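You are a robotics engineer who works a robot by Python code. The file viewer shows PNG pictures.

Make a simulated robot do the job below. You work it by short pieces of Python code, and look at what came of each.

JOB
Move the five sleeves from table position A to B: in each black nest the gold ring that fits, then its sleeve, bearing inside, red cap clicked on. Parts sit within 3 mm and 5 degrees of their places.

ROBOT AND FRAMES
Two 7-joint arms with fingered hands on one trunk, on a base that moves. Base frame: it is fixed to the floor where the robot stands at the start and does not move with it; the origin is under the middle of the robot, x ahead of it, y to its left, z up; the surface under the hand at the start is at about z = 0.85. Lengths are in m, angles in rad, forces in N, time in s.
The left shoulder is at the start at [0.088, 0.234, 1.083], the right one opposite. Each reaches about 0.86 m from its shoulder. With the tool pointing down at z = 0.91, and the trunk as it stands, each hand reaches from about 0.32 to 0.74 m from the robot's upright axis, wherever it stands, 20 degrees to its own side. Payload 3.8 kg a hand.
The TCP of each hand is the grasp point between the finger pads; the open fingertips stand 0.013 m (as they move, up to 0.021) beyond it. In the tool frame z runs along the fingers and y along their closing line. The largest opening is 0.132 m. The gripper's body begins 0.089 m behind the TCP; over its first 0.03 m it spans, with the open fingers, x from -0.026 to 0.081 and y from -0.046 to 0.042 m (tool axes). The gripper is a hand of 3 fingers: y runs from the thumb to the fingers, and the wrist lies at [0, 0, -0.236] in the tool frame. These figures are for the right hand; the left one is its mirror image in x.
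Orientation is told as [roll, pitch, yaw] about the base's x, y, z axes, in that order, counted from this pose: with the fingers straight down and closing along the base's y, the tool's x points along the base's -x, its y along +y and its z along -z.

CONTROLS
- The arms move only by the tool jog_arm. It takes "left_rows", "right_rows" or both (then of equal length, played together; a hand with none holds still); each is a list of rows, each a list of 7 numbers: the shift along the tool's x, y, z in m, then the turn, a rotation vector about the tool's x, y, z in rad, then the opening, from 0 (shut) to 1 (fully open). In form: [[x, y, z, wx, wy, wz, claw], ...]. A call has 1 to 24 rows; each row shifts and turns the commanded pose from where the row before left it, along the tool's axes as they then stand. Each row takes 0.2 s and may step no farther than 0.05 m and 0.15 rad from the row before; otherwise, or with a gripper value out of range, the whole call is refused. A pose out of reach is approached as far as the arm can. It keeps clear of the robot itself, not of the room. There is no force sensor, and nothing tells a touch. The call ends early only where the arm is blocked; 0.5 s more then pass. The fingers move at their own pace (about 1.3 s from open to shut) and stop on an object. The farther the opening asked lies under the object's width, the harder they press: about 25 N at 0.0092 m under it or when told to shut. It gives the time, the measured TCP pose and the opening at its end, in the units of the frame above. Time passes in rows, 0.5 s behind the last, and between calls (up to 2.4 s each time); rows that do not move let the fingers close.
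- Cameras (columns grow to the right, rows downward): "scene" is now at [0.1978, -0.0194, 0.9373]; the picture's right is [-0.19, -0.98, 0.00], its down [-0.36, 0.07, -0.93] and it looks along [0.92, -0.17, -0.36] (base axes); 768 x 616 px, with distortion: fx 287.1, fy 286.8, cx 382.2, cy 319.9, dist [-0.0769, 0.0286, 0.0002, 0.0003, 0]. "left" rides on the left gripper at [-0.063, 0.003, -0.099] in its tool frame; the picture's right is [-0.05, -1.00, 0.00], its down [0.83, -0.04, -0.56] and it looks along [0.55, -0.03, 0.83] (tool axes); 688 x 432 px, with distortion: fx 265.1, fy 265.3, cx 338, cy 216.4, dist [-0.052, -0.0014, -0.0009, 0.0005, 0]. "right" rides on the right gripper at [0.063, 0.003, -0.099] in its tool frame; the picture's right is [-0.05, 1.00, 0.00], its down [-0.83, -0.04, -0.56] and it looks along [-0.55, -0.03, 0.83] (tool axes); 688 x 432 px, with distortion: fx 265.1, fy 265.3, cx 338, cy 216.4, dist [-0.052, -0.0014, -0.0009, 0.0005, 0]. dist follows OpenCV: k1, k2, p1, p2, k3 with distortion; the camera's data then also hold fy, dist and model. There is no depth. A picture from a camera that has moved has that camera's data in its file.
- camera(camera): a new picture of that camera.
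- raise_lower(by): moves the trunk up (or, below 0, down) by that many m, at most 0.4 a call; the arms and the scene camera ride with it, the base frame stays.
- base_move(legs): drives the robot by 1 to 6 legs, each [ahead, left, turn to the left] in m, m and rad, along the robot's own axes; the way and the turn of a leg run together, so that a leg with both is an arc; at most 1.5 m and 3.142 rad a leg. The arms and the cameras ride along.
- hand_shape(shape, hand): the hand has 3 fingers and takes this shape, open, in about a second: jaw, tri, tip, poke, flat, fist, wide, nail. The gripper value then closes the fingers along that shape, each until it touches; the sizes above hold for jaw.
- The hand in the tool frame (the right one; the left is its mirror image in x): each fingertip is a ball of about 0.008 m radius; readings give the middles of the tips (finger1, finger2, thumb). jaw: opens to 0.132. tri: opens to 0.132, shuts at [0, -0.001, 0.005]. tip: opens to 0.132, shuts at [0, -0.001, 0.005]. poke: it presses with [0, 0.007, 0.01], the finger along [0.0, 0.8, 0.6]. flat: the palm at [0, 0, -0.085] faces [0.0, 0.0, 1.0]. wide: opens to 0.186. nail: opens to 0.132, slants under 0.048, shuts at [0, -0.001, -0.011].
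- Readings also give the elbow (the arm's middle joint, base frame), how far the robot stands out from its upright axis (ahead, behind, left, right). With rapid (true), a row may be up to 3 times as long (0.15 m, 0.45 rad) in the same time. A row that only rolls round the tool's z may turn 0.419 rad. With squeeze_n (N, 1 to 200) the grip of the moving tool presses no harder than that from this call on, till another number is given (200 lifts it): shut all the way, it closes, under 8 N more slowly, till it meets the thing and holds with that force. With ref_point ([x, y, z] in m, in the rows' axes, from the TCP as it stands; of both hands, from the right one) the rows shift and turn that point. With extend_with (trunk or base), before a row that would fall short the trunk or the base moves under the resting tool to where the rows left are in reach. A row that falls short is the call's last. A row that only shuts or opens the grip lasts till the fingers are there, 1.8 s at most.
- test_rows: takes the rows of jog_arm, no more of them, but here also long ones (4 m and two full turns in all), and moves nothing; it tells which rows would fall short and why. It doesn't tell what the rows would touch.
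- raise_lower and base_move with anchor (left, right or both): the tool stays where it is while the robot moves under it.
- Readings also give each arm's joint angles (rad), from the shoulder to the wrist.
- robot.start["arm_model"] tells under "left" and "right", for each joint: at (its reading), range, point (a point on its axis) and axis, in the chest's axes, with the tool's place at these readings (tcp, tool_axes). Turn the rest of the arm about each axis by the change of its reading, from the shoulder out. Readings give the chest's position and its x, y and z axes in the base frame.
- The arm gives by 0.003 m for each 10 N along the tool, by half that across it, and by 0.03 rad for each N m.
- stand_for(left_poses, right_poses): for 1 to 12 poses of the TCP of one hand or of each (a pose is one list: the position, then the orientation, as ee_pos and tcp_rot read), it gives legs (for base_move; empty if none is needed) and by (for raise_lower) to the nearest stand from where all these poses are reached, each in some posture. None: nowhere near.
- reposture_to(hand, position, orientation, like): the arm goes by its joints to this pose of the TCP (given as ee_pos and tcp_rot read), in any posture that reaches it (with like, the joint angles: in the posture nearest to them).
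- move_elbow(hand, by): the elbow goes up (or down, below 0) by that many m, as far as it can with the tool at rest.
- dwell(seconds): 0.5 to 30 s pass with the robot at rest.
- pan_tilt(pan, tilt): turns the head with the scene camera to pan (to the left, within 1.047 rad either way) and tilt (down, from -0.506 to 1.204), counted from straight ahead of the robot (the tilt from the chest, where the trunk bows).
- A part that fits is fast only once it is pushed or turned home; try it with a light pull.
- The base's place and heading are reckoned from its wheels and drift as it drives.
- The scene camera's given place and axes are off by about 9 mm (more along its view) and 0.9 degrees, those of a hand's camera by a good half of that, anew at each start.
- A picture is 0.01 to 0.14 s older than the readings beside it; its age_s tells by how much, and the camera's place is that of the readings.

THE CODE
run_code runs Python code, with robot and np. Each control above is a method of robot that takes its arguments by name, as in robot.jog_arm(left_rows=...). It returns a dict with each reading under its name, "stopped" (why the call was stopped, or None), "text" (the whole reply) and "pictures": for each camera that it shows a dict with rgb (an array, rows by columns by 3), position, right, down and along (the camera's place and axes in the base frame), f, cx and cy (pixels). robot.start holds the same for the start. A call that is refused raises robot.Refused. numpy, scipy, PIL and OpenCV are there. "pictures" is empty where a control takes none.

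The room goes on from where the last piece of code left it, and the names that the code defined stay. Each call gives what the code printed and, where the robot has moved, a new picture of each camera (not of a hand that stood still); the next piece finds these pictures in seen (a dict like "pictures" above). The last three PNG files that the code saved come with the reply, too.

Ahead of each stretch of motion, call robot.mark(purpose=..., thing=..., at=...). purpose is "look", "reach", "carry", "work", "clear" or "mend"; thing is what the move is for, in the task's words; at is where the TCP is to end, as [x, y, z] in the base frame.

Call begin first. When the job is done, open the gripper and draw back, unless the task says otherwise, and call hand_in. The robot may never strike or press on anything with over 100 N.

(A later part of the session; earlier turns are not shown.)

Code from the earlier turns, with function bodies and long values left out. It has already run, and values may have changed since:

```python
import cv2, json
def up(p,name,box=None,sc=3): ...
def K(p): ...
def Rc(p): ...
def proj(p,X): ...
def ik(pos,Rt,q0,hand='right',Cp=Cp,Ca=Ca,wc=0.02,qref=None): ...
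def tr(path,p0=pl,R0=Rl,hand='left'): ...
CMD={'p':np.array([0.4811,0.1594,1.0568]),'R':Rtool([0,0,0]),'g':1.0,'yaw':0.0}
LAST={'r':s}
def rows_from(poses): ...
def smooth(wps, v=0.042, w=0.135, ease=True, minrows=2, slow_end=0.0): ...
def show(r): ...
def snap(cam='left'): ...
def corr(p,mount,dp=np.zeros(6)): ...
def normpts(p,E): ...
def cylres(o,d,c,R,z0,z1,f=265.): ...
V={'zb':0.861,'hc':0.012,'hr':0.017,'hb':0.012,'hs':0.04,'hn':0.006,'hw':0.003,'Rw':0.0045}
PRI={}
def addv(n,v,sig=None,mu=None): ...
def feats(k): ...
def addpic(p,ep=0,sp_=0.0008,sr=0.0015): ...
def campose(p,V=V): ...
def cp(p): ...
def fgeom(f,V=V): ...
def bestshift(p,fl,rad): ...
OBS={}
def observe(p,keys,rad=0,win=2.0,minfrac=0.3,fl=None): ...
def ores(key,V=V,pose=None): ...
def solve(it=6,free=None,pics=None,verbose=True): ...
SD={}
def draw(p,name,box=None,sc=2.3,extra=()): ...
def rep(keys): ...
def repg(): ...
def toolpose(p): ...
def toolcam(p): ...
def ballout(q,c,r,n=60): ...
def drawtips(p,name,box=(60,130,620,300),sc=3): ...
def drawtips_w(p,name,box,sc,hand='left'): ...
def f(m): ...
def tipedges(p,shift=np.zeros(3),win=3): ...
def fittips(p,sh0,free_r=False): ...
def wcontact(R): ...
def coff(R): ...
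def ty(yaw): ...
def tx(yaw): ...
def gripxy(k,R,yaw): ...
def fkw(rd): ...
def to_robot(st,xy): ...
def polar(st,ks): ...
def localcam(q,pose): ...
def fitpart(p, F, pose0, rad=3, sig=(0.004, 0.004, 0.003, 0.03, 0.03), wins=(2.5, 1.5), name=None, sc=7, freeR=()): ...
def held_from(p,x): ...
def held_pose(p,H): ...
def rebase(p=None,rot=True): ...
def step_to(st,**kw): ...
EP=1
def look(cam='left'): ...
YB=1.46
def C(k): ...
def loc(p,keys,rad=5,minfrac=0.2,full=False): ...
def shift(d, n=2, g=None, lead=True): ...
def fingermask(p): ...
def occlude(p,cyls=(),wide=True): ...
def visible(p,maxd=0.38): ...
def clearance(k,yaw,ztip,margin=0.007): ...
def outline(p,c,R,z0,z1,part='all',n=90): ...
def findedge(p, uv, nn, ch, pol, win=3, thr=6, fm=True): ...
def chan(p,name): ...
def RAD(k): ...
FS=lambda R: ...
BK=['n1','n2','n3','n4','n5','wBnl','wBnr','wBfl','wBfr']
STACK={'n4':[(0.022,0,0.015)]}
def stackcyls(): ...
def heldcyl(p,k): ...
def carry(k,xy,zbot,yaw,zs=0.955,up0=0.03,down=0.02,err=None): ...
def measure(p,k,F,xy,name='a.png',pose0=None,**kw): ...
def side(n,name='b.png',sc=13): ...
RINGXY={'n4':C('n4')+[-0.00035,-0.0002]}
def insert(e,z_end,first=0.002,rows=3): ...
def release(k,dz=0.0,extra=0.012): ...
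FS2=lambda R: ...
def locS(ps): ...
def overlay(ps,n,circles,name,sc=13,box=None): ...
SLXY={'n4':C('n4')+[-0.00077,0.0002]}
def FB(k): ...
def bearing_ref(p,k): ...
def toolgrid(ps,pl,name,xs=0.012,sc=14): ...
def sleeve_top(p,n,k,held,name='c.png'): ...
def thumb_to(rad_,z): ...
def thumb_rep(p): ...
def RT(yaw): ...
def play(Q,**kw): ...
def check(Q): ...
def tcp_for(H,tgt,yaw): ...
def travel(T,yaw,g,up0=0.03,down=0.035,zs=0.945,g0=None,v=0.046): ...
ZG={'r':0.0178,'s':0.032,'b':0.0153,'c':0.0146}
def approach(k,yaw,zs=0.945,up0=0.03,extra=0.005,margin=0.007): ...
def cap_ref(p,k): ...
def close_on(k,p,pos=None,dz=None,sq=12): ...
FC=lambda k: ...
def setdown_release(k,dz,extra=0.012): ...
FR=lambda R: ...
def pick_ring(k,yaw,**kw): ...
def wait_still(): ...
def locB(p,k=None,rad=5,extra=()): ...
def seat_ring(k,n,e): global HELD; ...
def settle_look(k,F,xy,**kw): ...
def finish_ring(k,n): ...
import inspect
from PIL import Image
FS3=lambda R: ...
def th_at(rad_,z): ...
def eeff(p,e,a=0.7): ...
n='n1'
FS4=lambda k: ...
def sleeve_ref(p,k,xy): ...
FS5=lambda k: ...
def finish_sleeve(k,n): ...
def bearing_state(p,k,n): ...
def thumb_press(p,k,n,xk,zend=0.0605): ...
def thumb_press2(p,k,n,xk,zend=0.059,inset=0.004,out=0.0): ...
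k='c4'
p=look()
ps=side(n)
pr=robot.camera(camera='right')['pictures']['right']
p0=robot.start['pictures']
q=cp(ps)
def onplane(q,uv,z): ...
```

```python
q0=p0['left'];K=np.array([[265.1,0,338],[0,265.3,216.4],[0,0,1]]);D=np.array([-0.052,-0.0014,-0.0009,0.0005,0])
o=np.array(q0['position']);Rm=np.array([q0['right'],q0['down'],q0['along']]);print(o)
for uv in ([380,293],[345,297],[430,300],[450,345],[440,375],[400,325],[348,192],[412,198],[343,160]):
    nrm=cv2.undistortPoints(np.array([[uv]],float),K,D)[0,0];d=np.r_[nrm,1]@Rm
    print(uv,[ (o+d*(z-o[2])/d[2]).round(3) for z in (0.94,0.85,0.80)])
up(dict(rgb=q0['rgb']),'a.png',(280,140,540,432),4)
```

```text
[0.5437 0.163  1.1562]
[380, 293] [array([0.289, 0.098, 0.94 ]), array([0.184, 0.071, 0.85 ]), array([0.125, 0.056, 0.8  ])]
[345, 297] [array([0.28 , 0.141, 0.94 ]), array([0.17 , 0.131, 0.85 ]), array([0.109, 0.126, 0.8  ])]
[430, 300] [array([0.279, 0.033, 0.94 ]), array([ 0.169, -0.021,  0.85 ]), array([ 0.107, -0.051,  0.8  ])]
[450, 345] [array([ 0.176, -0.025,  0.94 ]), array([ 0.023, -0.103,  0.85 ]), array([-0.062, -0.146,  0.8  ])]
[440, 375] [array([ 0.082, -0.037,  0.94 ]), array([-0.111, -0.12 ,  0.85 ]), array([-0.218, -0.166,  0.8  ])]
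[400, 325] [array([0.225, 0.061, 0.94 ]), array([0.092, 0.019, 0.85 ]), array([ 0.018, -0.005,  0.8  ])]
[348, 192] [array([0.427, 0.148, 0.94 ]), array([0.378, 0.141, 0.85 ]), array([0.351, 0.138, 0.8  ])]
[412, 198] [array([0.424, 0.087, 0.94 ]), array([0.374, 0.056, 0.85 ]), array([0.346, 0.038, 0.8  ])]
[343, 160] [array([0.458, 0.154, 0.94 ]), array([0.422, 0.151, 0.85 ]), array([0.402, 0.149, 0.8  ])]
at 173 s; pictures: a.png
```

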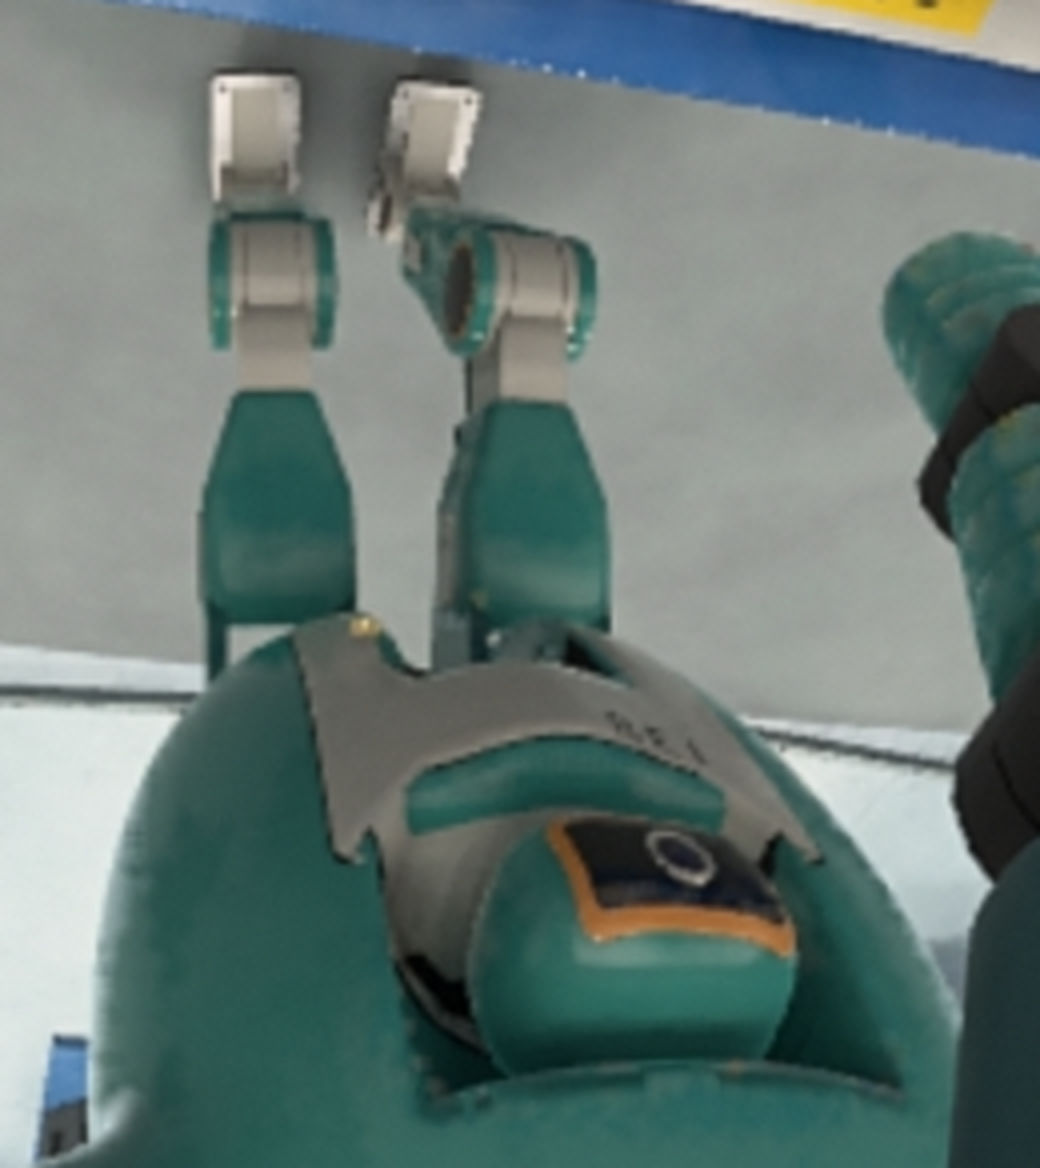

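```python
P=CMD['p'].copy();g=CMD['g']
robot.mark(purpose='clear',thing='red cap',at=[round(float(v),3) for v in P+[0,0,0.055]])
r=play([[*(P+[0,0,0.016]),YB,g],[*(P+[0,0.002,0.042]),YB,g],[*(P+[0.002,0.008,0.058]),YB,g]])
robot.mark(purpose='reach',thing='gold ring',at=[0.785,-0.089,0.88])
r=step_to(np.array([0.152,-0.307,-0.3]))
```

```text
t 174.0 ee [0.5936, -0.2932, 0.9656] d(mm) [-2.3  1.9 -1.6] rot [0.019, 0.005, 1.459] yawcmd 1.460 w 0.0581 tips [[-0.0116, 0.0373, 0.0051], [0.0119, 0.0375, 0.0053], [0.0002, -0.0382, 0.0043]] q [2.101, 1.054, -1.199, 1.822, -1.293, 1.71, 1.302]
leg [np.float64(0.037114912676454996), np.float64(0.04144399821763227), np.float64(-0.155)]
time: 175.4
left_ee_pos: [0.6395, -0.3365, 0.9663]
left_tcp_rot: [0.02, 0.006, 1.3]
left_grip_width: 0.0581
left_shape: jaw
left_fingertips: [[-0.0116, 0.0373, 0.0051], [0.0119, 0.0375, 0.0053], [0.0002, -0.0382, 0.0043]]
left_joint angles: [2.101, 1.054, -1.199, 1.822, -1.295, 1.709, 1.302]
left_elbow: [0.6173, -0.0429, 1.1547]
right_ee_pos: [0.2478, -0.8132, 1.0792]
right_tcp_rot: [-0.001, -0.001, -0.997]
right_grip_width: 0.132
right_shape: jaw
right_fingertips: [[0.0119, 0.074, 0.0053], [-0.0118, 0.0744, 0.0051], [0.001, -0.0747, 0.0044]]
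right_joint angles: [-1.054, 1.485, 2.114, 2.042, -1.009, 2.016, 2.697]
right_elbow: [-0.0156, -0.8188, 1.174]
trunk travel left (down, up): [-0.373, 0.109]
robot x, y, heading: [0.155, -0.3016, -0.302]
stands out: [0.549, 0.28, 0.447, 0.618]
chest position: [0.1926, -0.3145, 1.0715]
chest axes: [[0.8511, -0.263, -0.4544], [0.2951, 0.9555, -0.0002], [0.4342, -0.1339, 0.8908]]
head pan, tilt: [-0.187, 0.372]
at 175 s; pictures: scene, right, left
```

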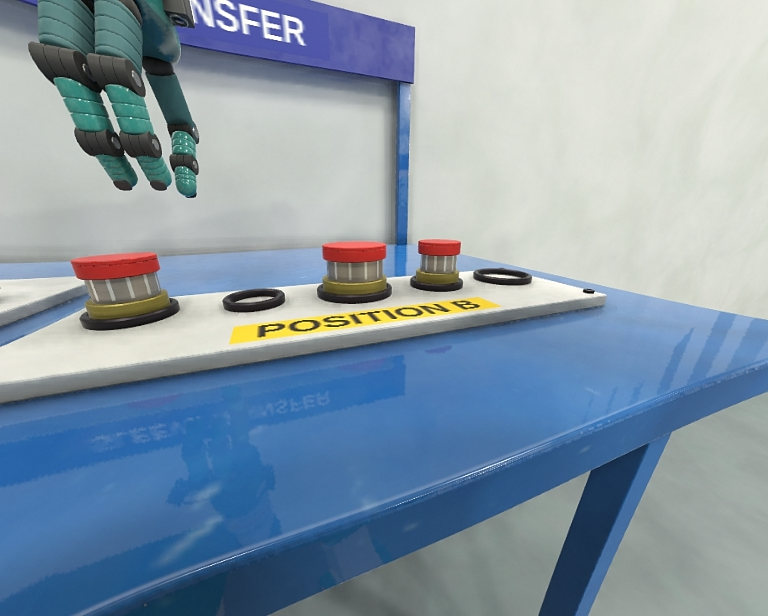

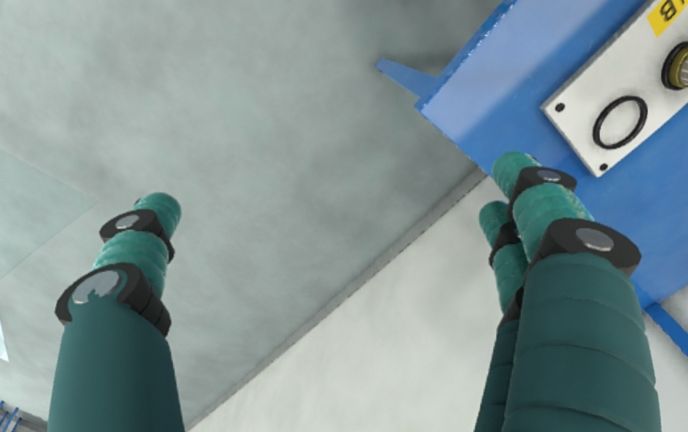

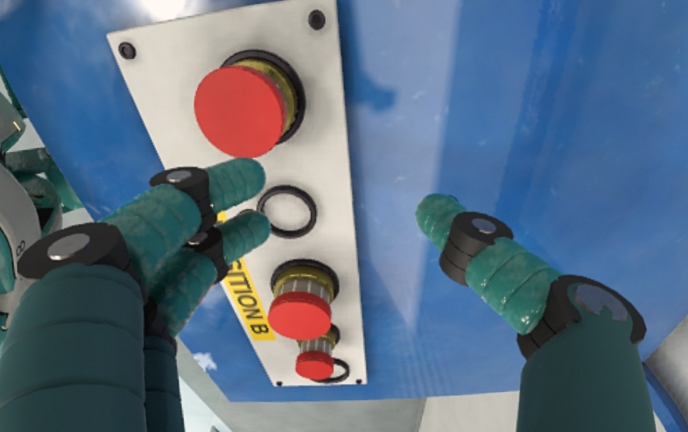

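```python
EP=2
for i in range(3): addv('e2.%d'%i,0.0,0.02)
pl=look();ps=look('scene');print(BK)
def reg(p,ks,rad):
    occlude(p,[(c,R+0.0008,max(a,V['zb']+0.0055),b) for c,R,a,b in stackcyls()],wide=False);observe(p,ks,rad=rad,win=2,minfrac=0.12);p['_occ']=None
fr=lambda n:n.startswith('e2.') or n.startswith('p%d.'%pl['i'])
for rad in (8,3,0):
    reg(pl,['n1','n2','n3','wBnl','wBfl'] if rad>3 else BK,rad);solve(5,free=fr,pics=[pl['i']])
    print([round(V['e2.%d'%i]*1e3,2) for i in range(3)],[round(V['p%d.%d'%(pl['i'],i)]*1e3,2) for i in range(6)],{k[1][0]:(len(OBS[k][0]),round(float(np.median(np.abs(ores(k)))),2)) for k in OBS if k[0]==pl['i']})
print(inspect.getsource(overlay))
```

```text
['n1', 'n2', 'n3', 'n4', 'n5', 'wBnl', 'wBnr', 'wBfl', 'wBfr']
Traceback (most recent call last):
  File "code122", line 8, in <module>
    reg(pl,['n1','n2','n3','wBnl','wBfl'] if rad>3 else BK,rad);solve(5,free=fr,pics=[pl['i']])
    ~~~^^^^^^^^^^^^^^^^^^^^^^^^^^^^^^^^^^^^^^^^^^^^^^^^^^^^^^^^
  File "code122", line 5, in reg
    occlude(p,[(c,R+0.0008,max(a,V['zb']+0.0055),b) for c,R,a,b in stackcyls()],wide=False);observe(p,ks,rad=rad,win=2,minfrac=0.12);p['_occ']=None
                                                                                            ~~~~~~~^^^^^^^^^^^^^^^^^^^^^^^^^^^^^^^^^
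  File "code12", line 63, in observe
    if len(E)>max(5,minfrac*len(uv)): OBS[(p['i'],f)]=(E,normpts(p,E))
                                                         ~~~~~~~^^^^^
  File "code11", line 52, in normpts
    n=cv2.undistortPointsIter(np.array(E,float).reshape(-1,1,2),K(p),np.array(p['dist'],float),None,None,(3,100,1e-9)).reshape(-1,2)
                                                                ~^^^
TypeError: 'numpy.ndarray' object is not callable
at 175 s; pictures: none, as the robot has not moved
```

```python
import linecache,re
src={i:''.join(linecache.getlines('code%d'%i)) for i in range(1,125)}
for i,s_ in src.items():
    for l in s_.split('\n'):
        if re.match(r'^(def (K|D|Rm|o|d|nrm|fr|reg|U|SC|TH|A|B|P|g|off|best|rad|rv|ax)\(|(K|D)\s*=)',l): print(i,l[:200])
```

```text
2 def K(p): return np.array([[p['f'],0,p['cx']],[0,p['fy'],p['cy']],[0,0,1.]])
122 def reg(p,ks,rad):
at 175 s; pictures: none, as the robot has not moved
```

```python
def K(p): return np.array([[p['f'],0,p['cx']],[0,p['fy'],p['cy']],[0,0,1.]])
fr=lambda n:n.startswith('e2.') or n.startswith('p%d.'%pl['i'])
for rad in (8,3,0):
    reg(pl,['n1','n2','n3','wBnl','wBfl'] if rad>3 else BK,rad);solve(5,free=fr,pics=[pl['i']])
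    print([round(V['e2.%d'%i]*1e3,2) for i in range(3)],[round(V['p%d.%d'%(pl['i'],i)]*1e3,2) for i in range(6)],{k[1][0]:(len(OBS[k][0]),round(float(np.median(np.abs(ores(k)))),2)) for k in OBS if k[0]==pl['i']})
fr2=lambda n:fr(n) or n.startswith('p%d.'%ps['i'])
for rad in (3,0):
    reg(ps,BK,rad);solve(5,free=fr2,pics=[pl['i'],ps['i']])
    print([round(V['e2.%d'%i]*1e3,2) for i in range(3)],[round(V['p%d.%d'%(ps['i'],i)]*1e3,2) for i in range(6)],{k[1][0]:(len(OBS[k][0]),round(float(np.median(np.abs(ores(k)))),2)) for k in OBS if k[0]==ps['i']})
print([round(SD['e2.%d'%i]*1e3,2) for i in range(3)])
```

```text
median |res| per picture {160: 0.18}
[np.float64(-2.53), np.float64(0.29), np.float64(5.15)] [np.float64(-0.0), np.float64(0.0), np.float64(0.4), np.float64(-0.75), np.float64(0.15), np.float64(0.03)] {'n1': (71, 0.16), 'n2': (95, 0.18), 'n3': (71, 0.17), 'wBnl': (22, 0.3), 'wBfl': (28, 0.24)}
median |res| per picture {160: 0.2}
[np.float64(-2.55), np.float64(0.31), np.float64(5.88)] [np.float64(-0.0), np.float64(0.0), np.float64(0.39), np.float64(-0.76), np.float64(0.33), np.float64(0.03)] {'n1': (69, 0.21), 'n2': (92, 0.21), 'n3': (72, 0.14), 'n4': (19, 0.22), 'n5': (48, 0.19), 'wBnl': (22, 0.35), 'wBnr': (16, 0.26), 'wBfl': (28, 0.26), 'wBfr': (16, 0.38)}
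median |res| per picture {160: 0.2}
[np.float64(-2.57), np.float64(0.35), np.float64(6.09)] [np.float64(-0.0), np.float64(0.0), np.float64(0.35), np.float64(-0.91), np.float64(0.43), np.float64(0.03)] {'n1': (69, 0.17), 'n2': (91, 0.22), 'n3': (73, 0.13), 'n4': (20, 0.26), 'n5': (47, 0.2), 'wBnl': (22, 0.36), 'wBnr': (16, 0.34), 'wBfl': (28, 0.24), 'wBfr': (16, 0.4)}
median |res| per picture {160: 0.21, 161: 0.5}
[np.float64(-2.05), np.float64(1.26), np.float64(4.04)] [np.float64(0.32), np.float64(0.81), np.float64(-2.83), np.float64(-5.2), np.float64(-11.97), np.float64(-1.14)] {'n1': (72, 0.35), 'n2': (102, 0.22), 'n3': (75, 0.2), 'n4': (64, 0.56), 'n5': (99, 0.96), 'wBnr': (16, 0.35), 'wBfr': (10, 2.53)}
median |res| per picture {160: 0.2, 161: 0.12}
[np.float64(-1.89), np.float64(0.88), np.float64(5.04)] [np.float64(0.54), np.float64(0.48), np.float64(0.2), np.float64(0.52), np.float64(0.2), np.float64(-0.63)] {'n1': (72, 0.11), 'n2': (103, 0.16), 'n3': (73, 0.08), 'n4': (64, 0.13), 'n5': (95, 0.11), 'wBnr': (16, 0.14), 'wBfr': (8, 0.26)}
[np.float64(0.61), np.float64(0.59), np.float64(1.15)]
at 175 s; pictures: none, as the robot has not moved
```

```python
e2=np.array([V['e2.%d'%i] for i in range(3)]);piv=np.array([0.6,-0.2]);Rz=lambda a:np.array([[np.cos(a),-np.sin(a)],[np.sin(a),np.cos(a)]])
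to2=lambda X:Rz(-e2[2])@(np.array(X)-piv-e2[:2])+piv
for a in [a[:-2] for a in V if a.endswith('.x')]:
    X=to2(C(a));V[a+'.x'],V[a+'.y']=X
    for c_,v_ in zip('xy',X):
        if a+'.'+c_ in PRI: PRI[a+'.'+c_]=(v_,PRI[a+'.'+c_][1])
for dct in (RINGXY,SLXY):
    for a in dct: dct[a]=to2(dct[a])
for ep in (0,1):
    t_=Rz(-e2[2])@(np.array([V['e%d.0'%ep],V['e%d.1'%ep]])-e2[:2]);V['e%d.0'%ep],V['e%d.1'%ep]=t_;V['e%d.2'%ep]-=e2[2]
    for i in range(3): PRI['e%d.%d'%(ep,i)]=(V['e%d.%d'%(ep,i)],0.02)
for i in range(3): V['e2.%d'%i]=0.0;PRI['e2.%d'%i]=(0.0,1e-7)
print({k[1][0]:round(float(np.median(np.abs(ores(k)))),2) for k in OBS if k[0]==pl['i']})
print([(y,clearance('r4',y,ZG['r']-0.0044)) for y in (1.1,1.3,1.46,1.6,1.8,2.0)])
ERR=np.zeros(3);ERRB=np.zeros(3)
k='r4';n='n2';R=RAD(k)
p=approach(k,1.46,up0=0.001,extra=0.002,zs=0.955)
x,info=fitpart(p,FR(R),[*C(k),V['zb'],0,0],sig=(.004,.004,.00001,.0001,.0001),rad=2,name='a.png',sc=7);print('ring',(x*1e3).round(1),info,'map',(C(k)*1e3).round(1),V['r4.R'],V['n2.R']);xb=x.copy()
```

```text
{'n1': 0.18, 'n2': 0.22, 'n3': 0.13, 'n4': 0.27, 'n5': 0.2, 'wBnl': 0.36, 'wBnr': 0.36, 'wBfl': 0.23, 'wBfr': 0.4}
[(1.1, (0.0642, 's4')), (1.3, (0.0532, 's4')), (1.46, (0.0447, 's4')), (1.6, (0.038, 's4')), (1.8, (0.0297, 's4')), (2.0, (0.0245, 's4'))]
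clearance (0.0447, 's4')
12 rows None
t 178.1 ee [0.7865, -0.092, 0.8832] d(mm) [-0.3 -0.9  1.1] rot [0.02, -0.001, 1.455] yawcmd 1.460 w 0.0533 tips [[-0.0122, 0.035, 0.0057], [0.0115, 0.0347, 0.0051], [0.0004, -0.0356, 0.0033]] q [1.787, 1.491, -1.246, 1.539, -1.412, 1.567, 0.66]
pic 162 dp [1.9, -0.0, -0.3, -1.1, -1.0, -1.0] {'r4R': (114, 0.22), 'wAfrw': (25, 0.1)}
   tool-cmd [ 1.4 -1.  -0.4] rpy [ 0.0206 -0.0026  1.4538]
part in tool [-0.8  2.  19.4] tool above board 19.4
ring [785.6 -91.4 862.3   0.   -0. ] [(103, 0.23), (68, 0.49)] map [785.9 -91. ] 0.019115288948801615 0.024452156805440432
at 178 s; pictures: scene, left, a.png
```

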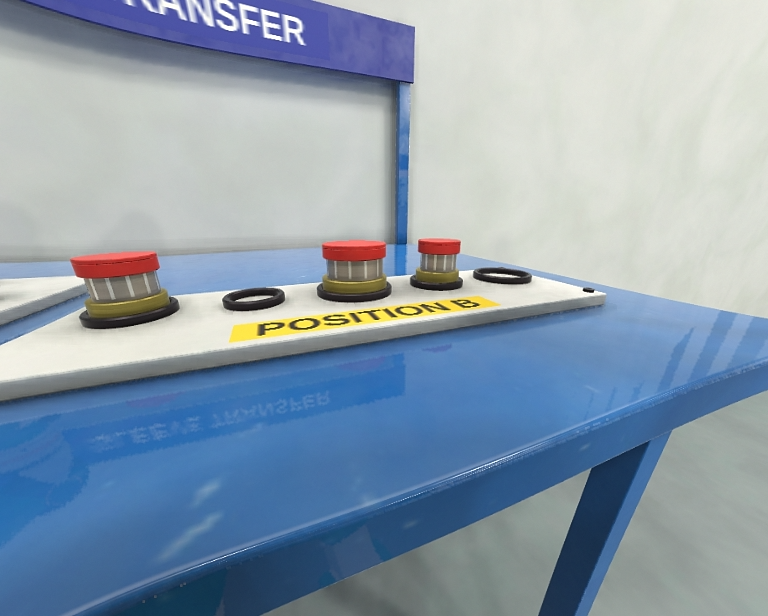

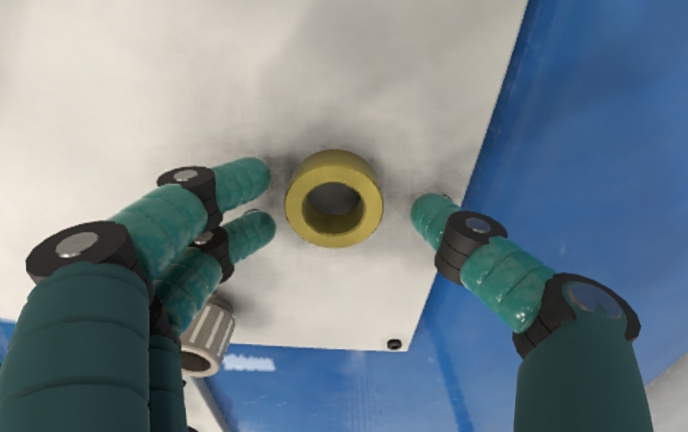

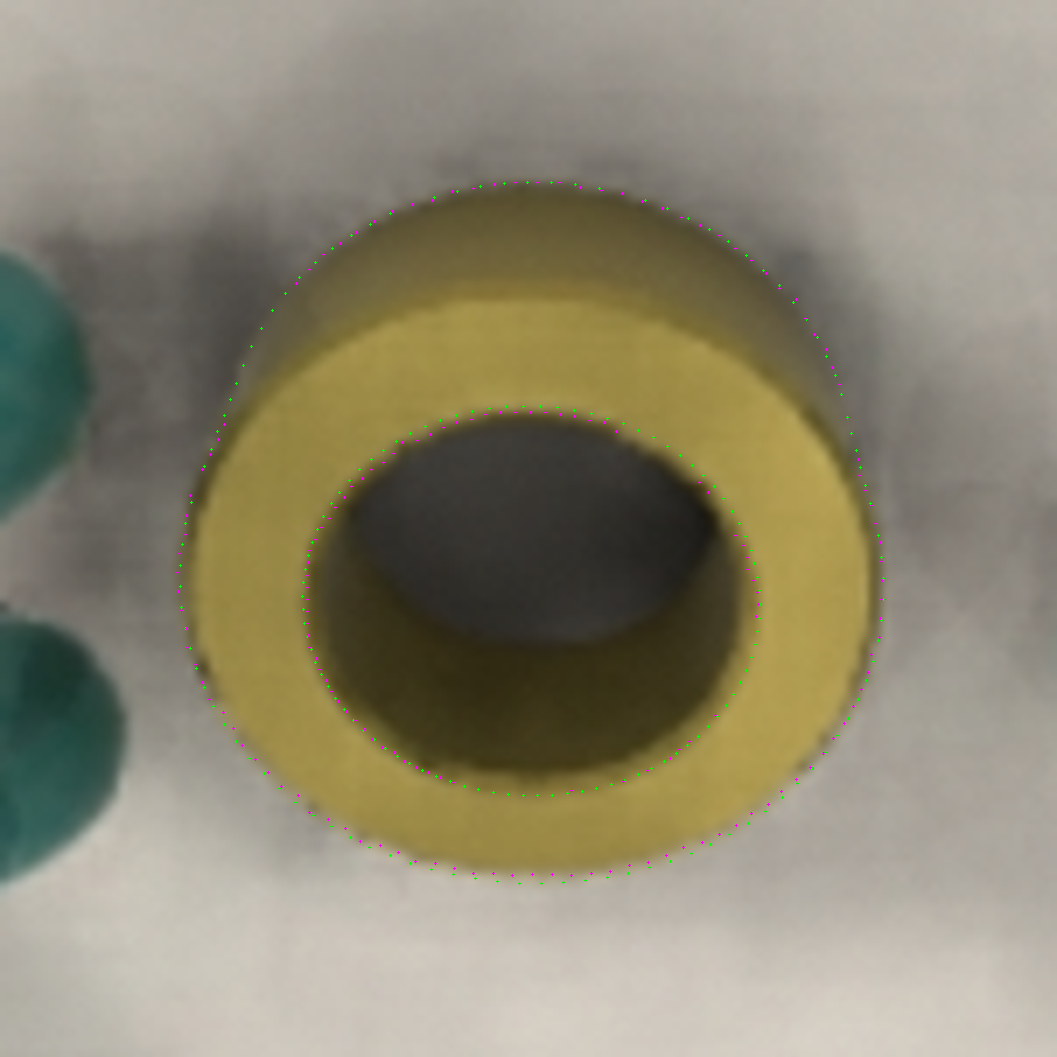

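```python
p=close_on(k,p,dz=-0.002,sq=12);x,e=measure(p,k,FR(R),C(k),pose0=[*C(k),V['zb'],0,0],sc=5);HELD=held_from(p,x)
assert np.linalg.norm(e[:2])<0.003 and np.abs(x[3:5]).max()<0.06
ERRB=np.array([0.0005,-0.0005,0.0003])
p=carry(k,C(n),0.0115,YB,zs=0.95,up0=0.04,down=0.04)
x,e=measure(p,k,FR(R),C(n),sc=6);side(n);
```

```text
correction [-1.4  1.  -2. ]
t 179.6 ee [0.7834, -0.0899, 0.8806] d(mm) [-2.   0.2  0.5] rot [0.02, -0.001, 1.455] yawcmd 1.460 w 0.0325 tips [[-0.0122, 0.0228, 0.0051], [0.0121, 0.0239, 0.0052], [0.0005, -0.0251, 0.0046]] q [1.784, 1.496, -1.246, 1.548, -1.41, 1.562, 0.661]
expected width 0.0322
pic 163 dp [0.3, -0.5, 0.8, -0.7, -0.2, 0.2] {'wAfrw': (25, 0.15)}
   tool-cmd [ 0.6 -0.8  0.6] rpy [ 0.0186 -0.0024  1.4559]
tool above board 18.4
[(60, 0.14), (76, 0.2)] part-target [-0.08 -0.24 -0.18] tilt [36. -8.] in tool [ 0.4 -0.2 18.6] [35. 22.]
16 rows None
t 183.1 ee [0.5845, -0.3895, 0.8917] d(mm) [ 1.2 -0.9 -0.4] rot [0.02, -0.001, 1.455] yawcmd 1.460 w 0.0315 tips [[-0.0122, 0.0228, 0.0051], [0.0121, 0.0239, 0.0052], [0.0003, -0.0239, 0.0042]] q [2.035, 0.874, -1.271, 1.922, -1.414, 1.587, 1.688]
pic 164 dp [1.5, 0.6, 1.3, 2.8, -1.0, -0.5] {'n1R': (28, 0.28), 'n2R': (51, 0.45), 'n3R': (70, 0.24), 'n5R': (24, 0.12)}
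   tool-cmd [ 0.9 -1.4  0.8] rpy [ 0.0219 -0.0075  1.4551]
[(36, 0.24), (83, 0.19)] part-target [-0.04 -1.16 11.82] tilt [ 42. -19.] in tool [ 0.9  0.1 18.7] [36. 36.]
at 183 s; pictures: scene, left, a.png, b.png
```

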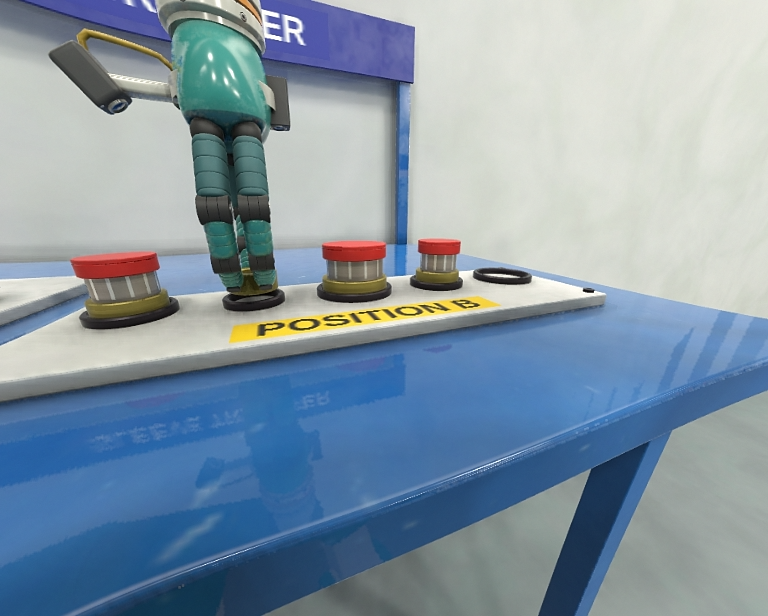

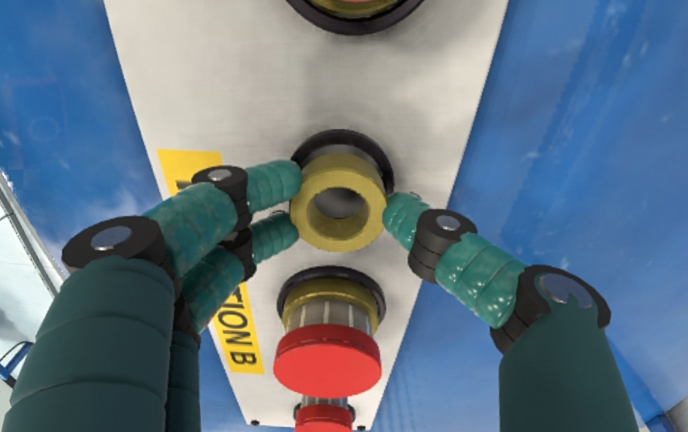

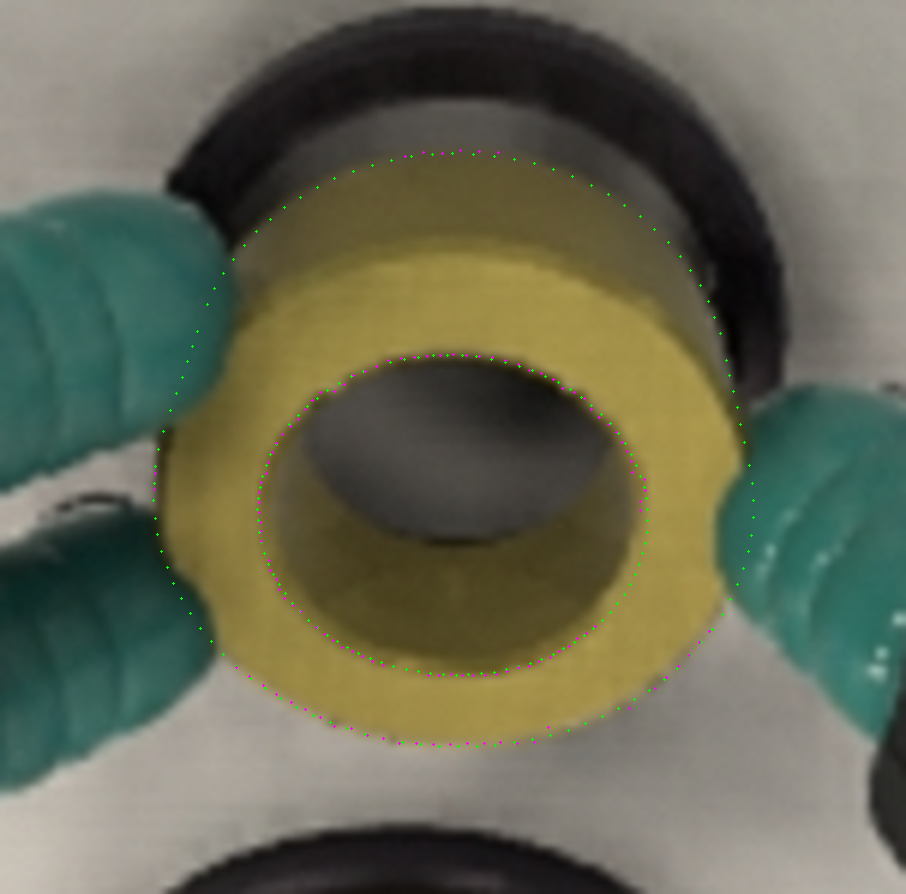

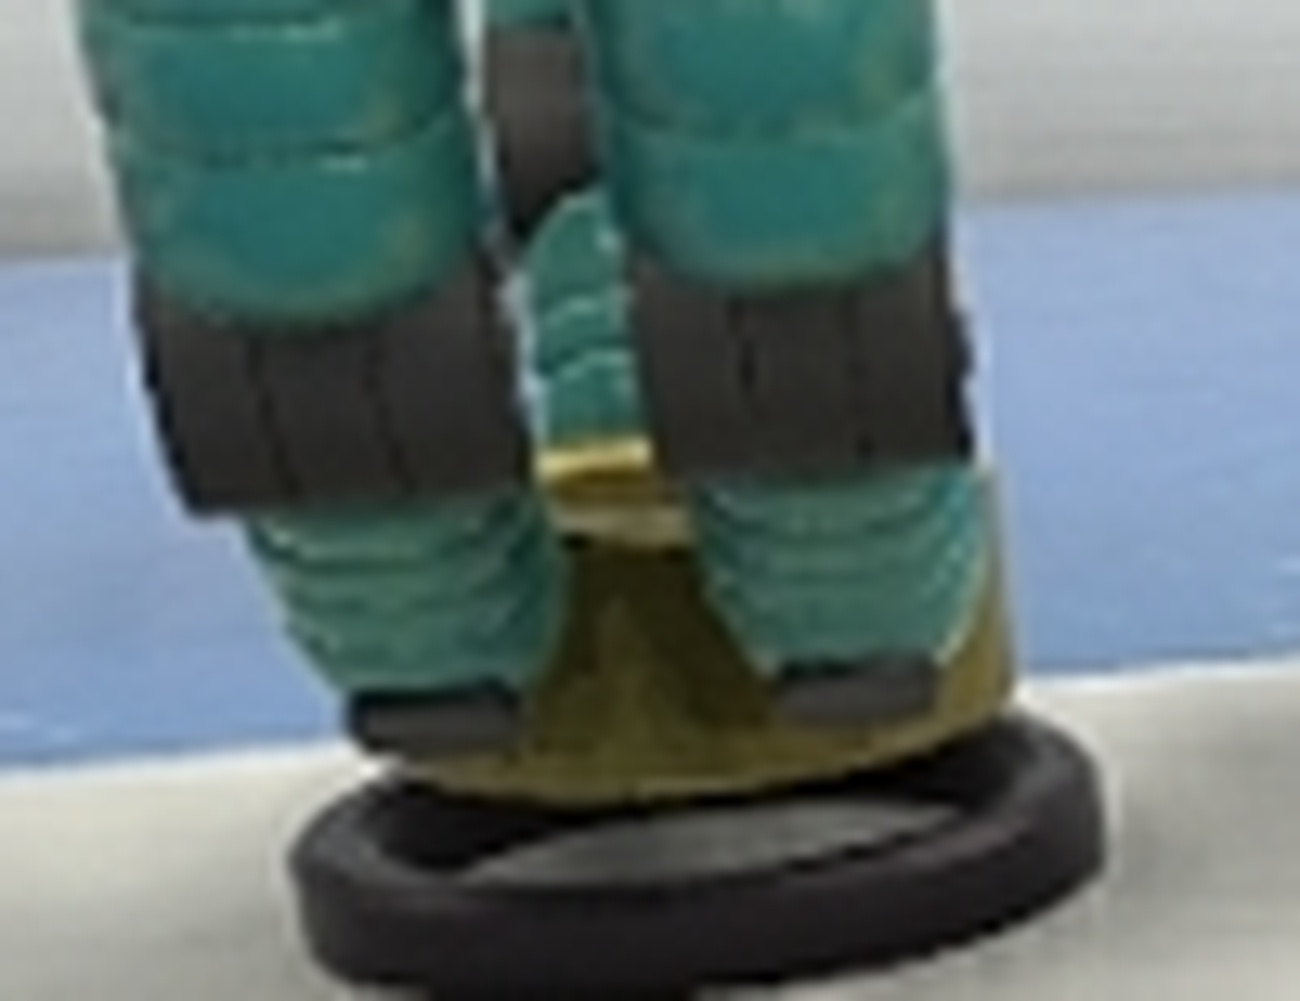

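```python
HELD=held_from(p,x)
r=insert(np.array([0,-0.0006,e[2]]),0.0022,first=0.0015,rows=2)
p=look();locB(p,k);x,e=measure(p,k,FR(R),C(n),sc=6)
if e[2]<0.0045: p,x,e=finish_ring(k,n)
else: side(n)
```

```text
t 184.2 ee [0.5836, -0.3882, 0.8825] d(mm) [ 0.3 -0.2  0. ] rot [0.02, -0.001, 1.455] yawcmd 1.460 w 0.0314 tips [[-0.0122, 0.0228, 0.0051], [0.0121, 0.0239, 0.0052], [0.0003, -0.0239, 0.0042]] q [2.021, 0.876, -1.295, 1.929, -1.431, 1.559, 1.686]
pic 166 dp [0.7, 1.1, 1.6, 2.4, -0.5, 1.5] {'n1R': (25, 0.31), 'n2R': (43, 0.44), 'n3R': (70, 0.2)}
   tool-cmd [ 0.5 -0.9  1.7] rpy [ 0.0201 -0.007   1.4567]
[(33, 0.24), (78, 0.25)] part-target [-0.43 -1.01  1.97] tilt [ 25. -23.] in tool [ 1.8  0.  19.8] [20. 40.]
t 185.3 ee [0.5835, -0.3882, 0.8827] d(mm) [ 0.2 -0.2  0.2] rot [0.02, -0.001, 1.455] yawcmd 1.460 w 0.05 tips [[-0.0128, 0.0328, 0.0049], [0.0122, 0.0327, 0.0049], [0.0003, -0.0335, 0.0034]] q [2.021, 0.876, -1.295, 1.929, -1.431, 1.559, 1.686]
pic 168 dp [1.0, 1.4, 1.0, 0.2, -0.6, 0.3] {'n1R': (31, 0.4), 'n2R': (78, 0.85), 'n3R': (70, 0.13)}
   tool-cmd [ 0.6 -0.8  1.4] rpy [ 0.02   -0.0047  1.4554]
[(64, 0.25), (88, 0.2)] part-target [-0.21 -0.42  0.02] tilt [25. -6.] in tool [ 1.3 -0.1 21.6] [21. 23.]
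released; ring offset [-0.26 -0.62]
at 185 s; pictures: scene, left, a.png, b.png
```

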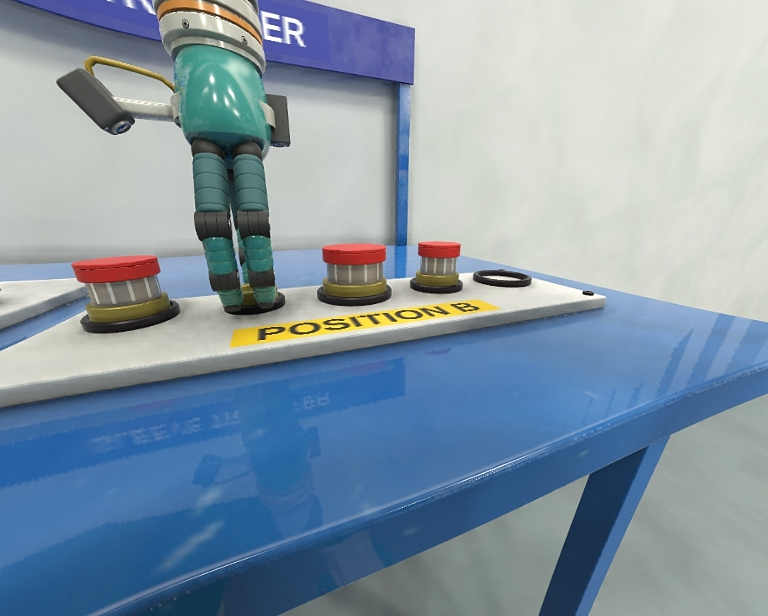

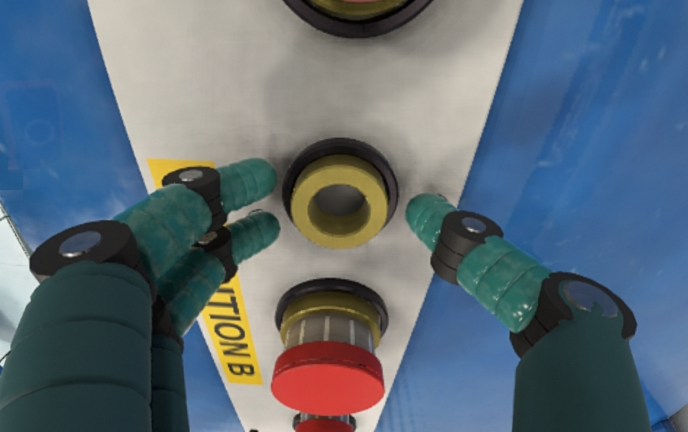

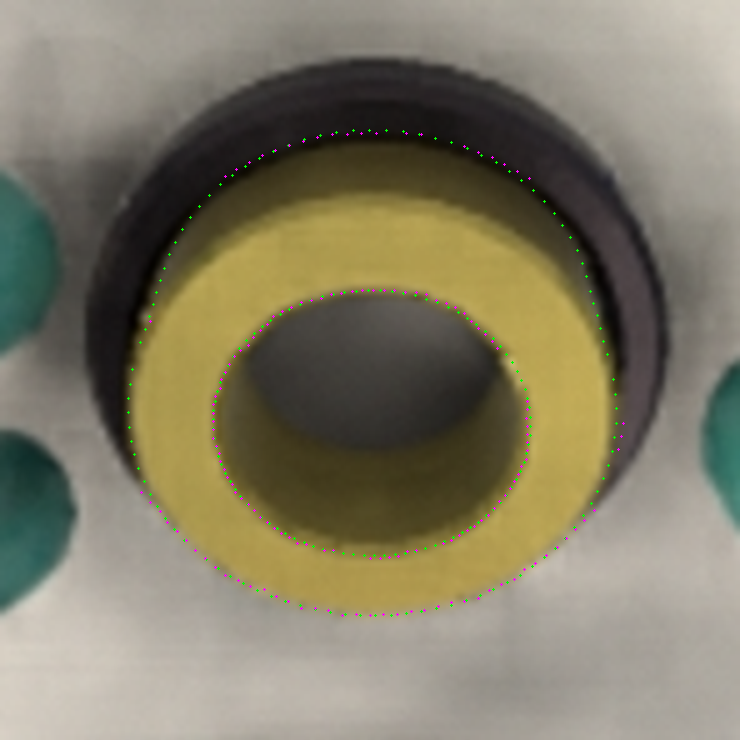

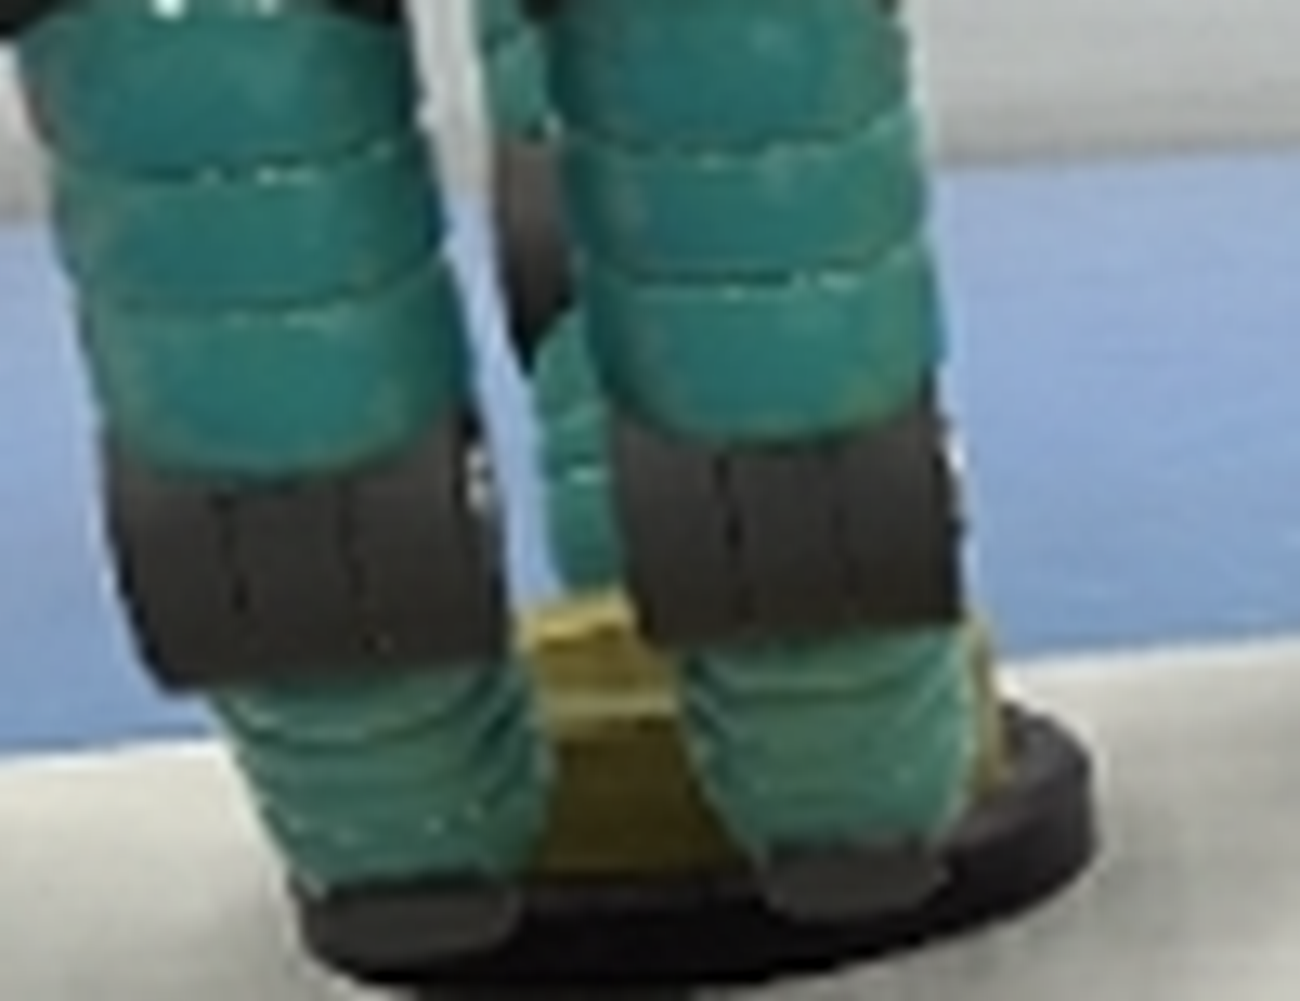

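```python
print(feats('n2'),V['hn'] if 'hn' in V else None)
for key in [a for a in OBS if a[0]==p['i']]:
    E=OBS[key][0];r_=ores(key);c=E.mean(0);u=proj(cp(p),[*C(key[1][0]),V['zb']+0.003])[0];ang=np.degrees(np.arctan2(E[:,0]-u[0],-(E[:,1]-u[1])));o_=np.argsort(ang)
    print(key[1][0],[(int(ang[i]),round(float(r_[i]),1)) for i in o_[::5]])
```

```text
[('n2', 'n2.R', ('zb',), ('zb', 'hn'), 'dark', 1, 'all')] 0.006128381600962123
n1 [(-178, -0.3), (-167, 0.4), (-155, 0.9), (-140, 1.2), (153, 0.3), (166, 0.4), (179, -0.0)]
n2 [(-128, 1.4), (-114, 0.7), (-101, 0.3), (-88, 0.7), (-74, 1.1), (-54, -0.4), (-40, 0.9), (-25, 0.8), (-9, 0.5), (6, 1.0), (22, 0.7), (37, 0.9), (51, 0.7), (72, 1.0), (85, 1.1), (99, 0.9)]
n3 [(-103, 0.2), (-93, -0.0), (-84, 0.1), (-65, 0.4), (-54, 0.1), (-39, 0.1), (-22, 0.0), (-1, 0.0), (20, 0.2), (38, -0.1), (54, 0.1), (66, 0.2), (76, -0.2), (94, 0.3)]
at 185 s; pictures: none, as the robot has not moved
```

```python
import time;t0=time.time();V0=dict(V)
solve(3,verbose=False);print(time.time()-t0)
print({a:(round(V0[a]*1e3,2),round((V[a]-V0[a])*1e3,2)) for a in V if a[0]!='p' and abs(V[a]-V0[a])>0.00008})
print({k[1][0]:round(float(np.median(ores(k))),2) for k in OBS if k[0]==p['i']},[round(V['p%d.%d'%(p['i'],i)]*1e3,2) for i in range(6)])
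```

```text
8.859561204910278
{'hc': (np.float64(11.17), np.float64(-0.09)), 'hn': (np.float64(6.13), np.float64(-0.26)), 'hw': (np.float64(2.27), np.float64(-0.33)), 'Rw': (np.float64(4.69), np.float64(0.22)), 'r5.x': (np.float64(666.83), np.float64(-2.13)), 'r5.y': (np.float64(129.62), np.float64(-0.54)), 'r1.x': (np.float64(697.26), np.float64(-1.86)), 'r1.y': (np.float64(37.66), np.float64(-0.52)), 'r2.x': (np.float64(802.1), np.float64(-1.58)), 'r2.y': (np.float64(35.26), np.float64(-0.29)), 'r2.R': (np.float64(23.95), np.float64(0.33)), 'r3.x': (np.float64(708.54), np.float64(-1.61)), 'r3.y': (np.float64(-78.77), np.float64(-0.44)), 'r4.x': (np.float64(785.92), np.float64(-1.71)), 'r4.y': (np.float64(-91.04), np.float64(-0.2)), 'r4.R': (np.float64(19.12), np.float64(0.12)), 'c1.x': (np.float64(663.14), np.float64(-2.33)), 'c1.y': (np.float64(211.64), np.float64(-0.38)), 'c2.x': (np.float64(572.71), np.float64(-2.4)), 'c2.y': (np.float64(140.4), np.float64(-0.74)), 'c2.R': (np.float64(28.18), np.float64(0.11)), 'c3.x': (np.float64(758.17), np.float64(-2.01)), 'c3.y': (np.float64(170.83), np.float64(-0.22)), 'c3.R': (np.float64(25.74), np.float64(0.09)), 'c4.x': (np.float64(566.61), np.float64(-1.6)), 'c4.y': (np.float64(-95.68), np.float64(-0.81)), 'c4.R': (np.float64(23.15), np.float64(0.13)), 'c5.x': (np.float64(496.44), np.float64(-1.68)), 'c5.y': (np.float64(-120.93), np.float64(-0.96)), 'c5.R': (np.float64(20.7), np.float64(0.08)), 'b2.x': (np.float64(835.54), np.float64(-1.97)), 'b3.x': (np.float64(616.46), np.float64(-1.76)), 'b3.y': (np.float64(-21.19), np.float64(-0.72)), 'b3.R': (np.float64(17.44), np.float64(-0.1)), 'b3.Ri': (np.float64(12.52), np.float64(0.14)), 'b4.x': (np.float64(629.33), np.float64(-1.47)), 'b4.y': (np.float64(-128.7), np.float64(-0.68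)), 'b4.R': (np.float64(13.46), np.float64(-0.4)), 'b4.Ri': (9.5, np.float64(-0.08)), 'b5.x': (np.float64(825.41), np.float64(-1.9)), 'b5.y': (np.float64(109.0), np.float64(-0.12)), 's1.x': (np.float64(523.26), np.float64(-2.06)), 's1.y': (np.float64(21.59), np.float64(-0.96)), 's1.R': (np.float64(20.78), np.float64(0.14)), 's2.x': (np.float64(496.76), np.float64(-1.85)), 's2.y': (np.float64(-48.89), np.float64(-1.51)), 's2.R': (np.float64(15.73), np.float64(0.14)), 's3.x': (np.float64(603.65), np.float64(-2.26)), 's3.y': (np.float64(50.58), np.float64(-1.12)), 's3.R': (np.float64(18.08), np.float64(0.16)), 's4.x': (np.float64(706.91), np.float64(-1.23)), 's4.y': (np.float64(-166.08), np.float64(-0.59)), 's4.R': (np.float64(10.11), np.float64(0.29)), 's5.x': (np.float64(786.18), np.float64(-1.26)), 's5.y': (np.float64(-167.28), np.float64(-0.24)), 'wAfl.x': (np.float64(867.31), np.float64(-1.82)), 'wAfl.y': (np.float64(220.06), np.float64(0.15)), 'wAnr.x': (np.float64(450.45), np.float64(-1.76)), 'wAnr.y': (np.float64(-166.98), np.float64(-1.18)), 'wAnl.x': (np.float64(498.95), np.float64(-2.46)), 'wAnl.y': (np.float64(261.64), np.float64(-0.46)), 'wAfr.x': (np.float64(818.55), np.float64(-1.0)), 'wAfr.y': (np.float64(-208.96), np.float64(-0.16)), 'wBnl.x': (np.float64(520.86), np.float64(-1.42)), 'wBnl.y': (np.float64(-253.59), np.float64(-0.99)), 'wBfl.x': (np.float64(641.04), np.float64(-1.28)), 'wBfl.y': (np.float64(-267.46), np.float64(-0.57)), 'wBnr.x': (np.float64(471.61), np.float64(-0.64)), 'wBnr.y': (np.float64(-682.15), np.float64(-0.9)), 'wBfr.x': (np.float64(591.69), np.float64(-0.55)), 'wBfr.y': (np.float64(-696.08), np.float64(-0.51)), 'n1.x': (np.float64(593.66), np.float64(-1.14)), 'n1.y': (np.float64(-302.15), np.float64(-0.81)), 'n1.R': (np.float64(29.47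), np.float64(0.23)), 'n2.x': (np.float64(583.64), np.float64(-1.0)), 'n2.y': (np.float64(-389.49), np.float64(-0.72)), 'n2.R': (np.float64(24.45), np.float64(0.2)), 'n3.x': (np.float64(573.76), np.float64(-1.02)), 'n3.y': (np.float64(-477.12), np.float64(-0.51)), 'n4.x': (np.float64(563.75), np.float64(-0.86)), 'n4.y': (np.float64(-564.15), np.float64(-0.55)), 'n5.x': (np.float64(553.65), np.float64(-0.69)), 'n5.y': (np.float64(-651.29), np.float64(-0.7)), 'left.m0': (np.float64(-1.96), np.float64(-0.17)), 'left.m1': (np.float64(-2.61), np.float64(0.21)), 'left.m3': (np.float64(5.92), np.float64(0.55)), 'left.m4': (np.float64(10.26), np.float64(-0.14)), 'left.m5': (np.float64(-1.85), np.float64(-0.82)), 'right.m0': (np.float64(3.29), np.float64(-0.49)), 'right.m1': (np.float64(0.44), np.float64(-0.25)), 'right.m3': (np.float64(-5.14), np.float64(-0.69)), 'right.m4': (np.float64(8.15), np.float64(0.6)), 'scene.m0': (np.float64(4.34), np.float64(0.32)), 'scene.m3': (np.float64(12.26), np.float64(-0.23)), 'scene.m4': (np.float64(-8.64), np.float64(-0.21)), 'e0.0': (np.float64(2.43), np.float64(-1.44)), 'e0.1': (np.float64(-2.87), np.float64(-0.59)), 'e0.2': (np.float64(-4.1), np.float64(1.92)), 'e1.0': (np.float64(1.89), np.float64(-1.36)), 'e1.1': (np.float64(-0.89), np.float64(-0.44)), 'e1.2': (np.float64(-5.04), np.float64(1.75))}
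{'n1': 0.1, 'n2': 0.19, 'n3': 0.01} [np.float64(0.26), np.float64(0.73), np.float64(0.54), np.float64(-0.46), np.float64(-0.02), np.float64(-0.9)]
at 185 s; pictures: none, as the robot has not moved
```

```python
for dct in (RINGXY,SLXY):
    for a in dct: dct[a]=dct[a]+C(a)-[V0[a+'.x'],V0[a+'.y']]
for F in (FR(R),FR(R)[1:],[(R-0.0068,0.0156,0.0156,'R',-1,'all')]):
    x,info=fitpart(p,F,[*C(n),V['zb'],0,0],sig=(.004,.004,.00001,.0001,.0001),freeR=tuple(range(len(F))));print(((x[:2]-C(n))*1e3).round(2),x[5:],info)
RINGXY[n]=x[:2].copy()
print([(y,clearance('s4',y,ZG['s']-0.0044)) for y in (1.1,1.46,1.8)])
ERR=np.array([0.0,-0.001,0.0]);k='s4';R=RAD(k)
p=approach(k,1.46,extra=0.001,up0=0.045,zs=0.947)
x=sleeve_ref(p,k,C(k));xb=x.copy()
```

```text
[-0.29 -0.64] [0.0193 0.0126] [(61, 0.46), (90, 0.21)]
[-0.32 -0.75] [0.0125] [(93, 0.16)]
[-0.29 -0.38] [0.0125] [(93, 0.16)]
[(1.1, (0.1362, 'r1')), (1.46, (0.1528, 'r1')), (1.8, (0.164, 'r1'))]
clearance (0.1528, 'r1')
13 rows None
t 188.2 ee [0.7079, -0.1672, 0.8943] d(mm) [ 1.1 -1.4 -1.1] rot [0.02, -0.001, 1.455] yawcmd 1.460 w 0.0454 tips [[-0.0117, 0.0312, 0.0054], [0.0124, 0.0294, 0.0046], [0.0012, -0.0316, 0.0037]] q [1.848, 1.482, -1.225, 1.878, -1.382, 1.578, 1.021]
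pic 170 dp [0.4, -0.8, 0.4, -1.4, -0.3, 2.5] {'s4R': (66, 0.27), 'wAfrw': (20, 0.15), 'wBflw': (26, 0.09), 'n1R': (42, 0.15), 'n2R': (46, 0.13)}
   tool-cmd [ 0.8 -1.7  0.1] rpy [ 0.02   -0.0029  1.4567]
part in tool [-0.5  1.4 33.1] tool above board 33.1
sleeve [-0.2  0.3  0. ] [-0. -0.] [(40, 0.32), (50, 0.25)]
at 188 s; pictures: scene, left, a.png
```

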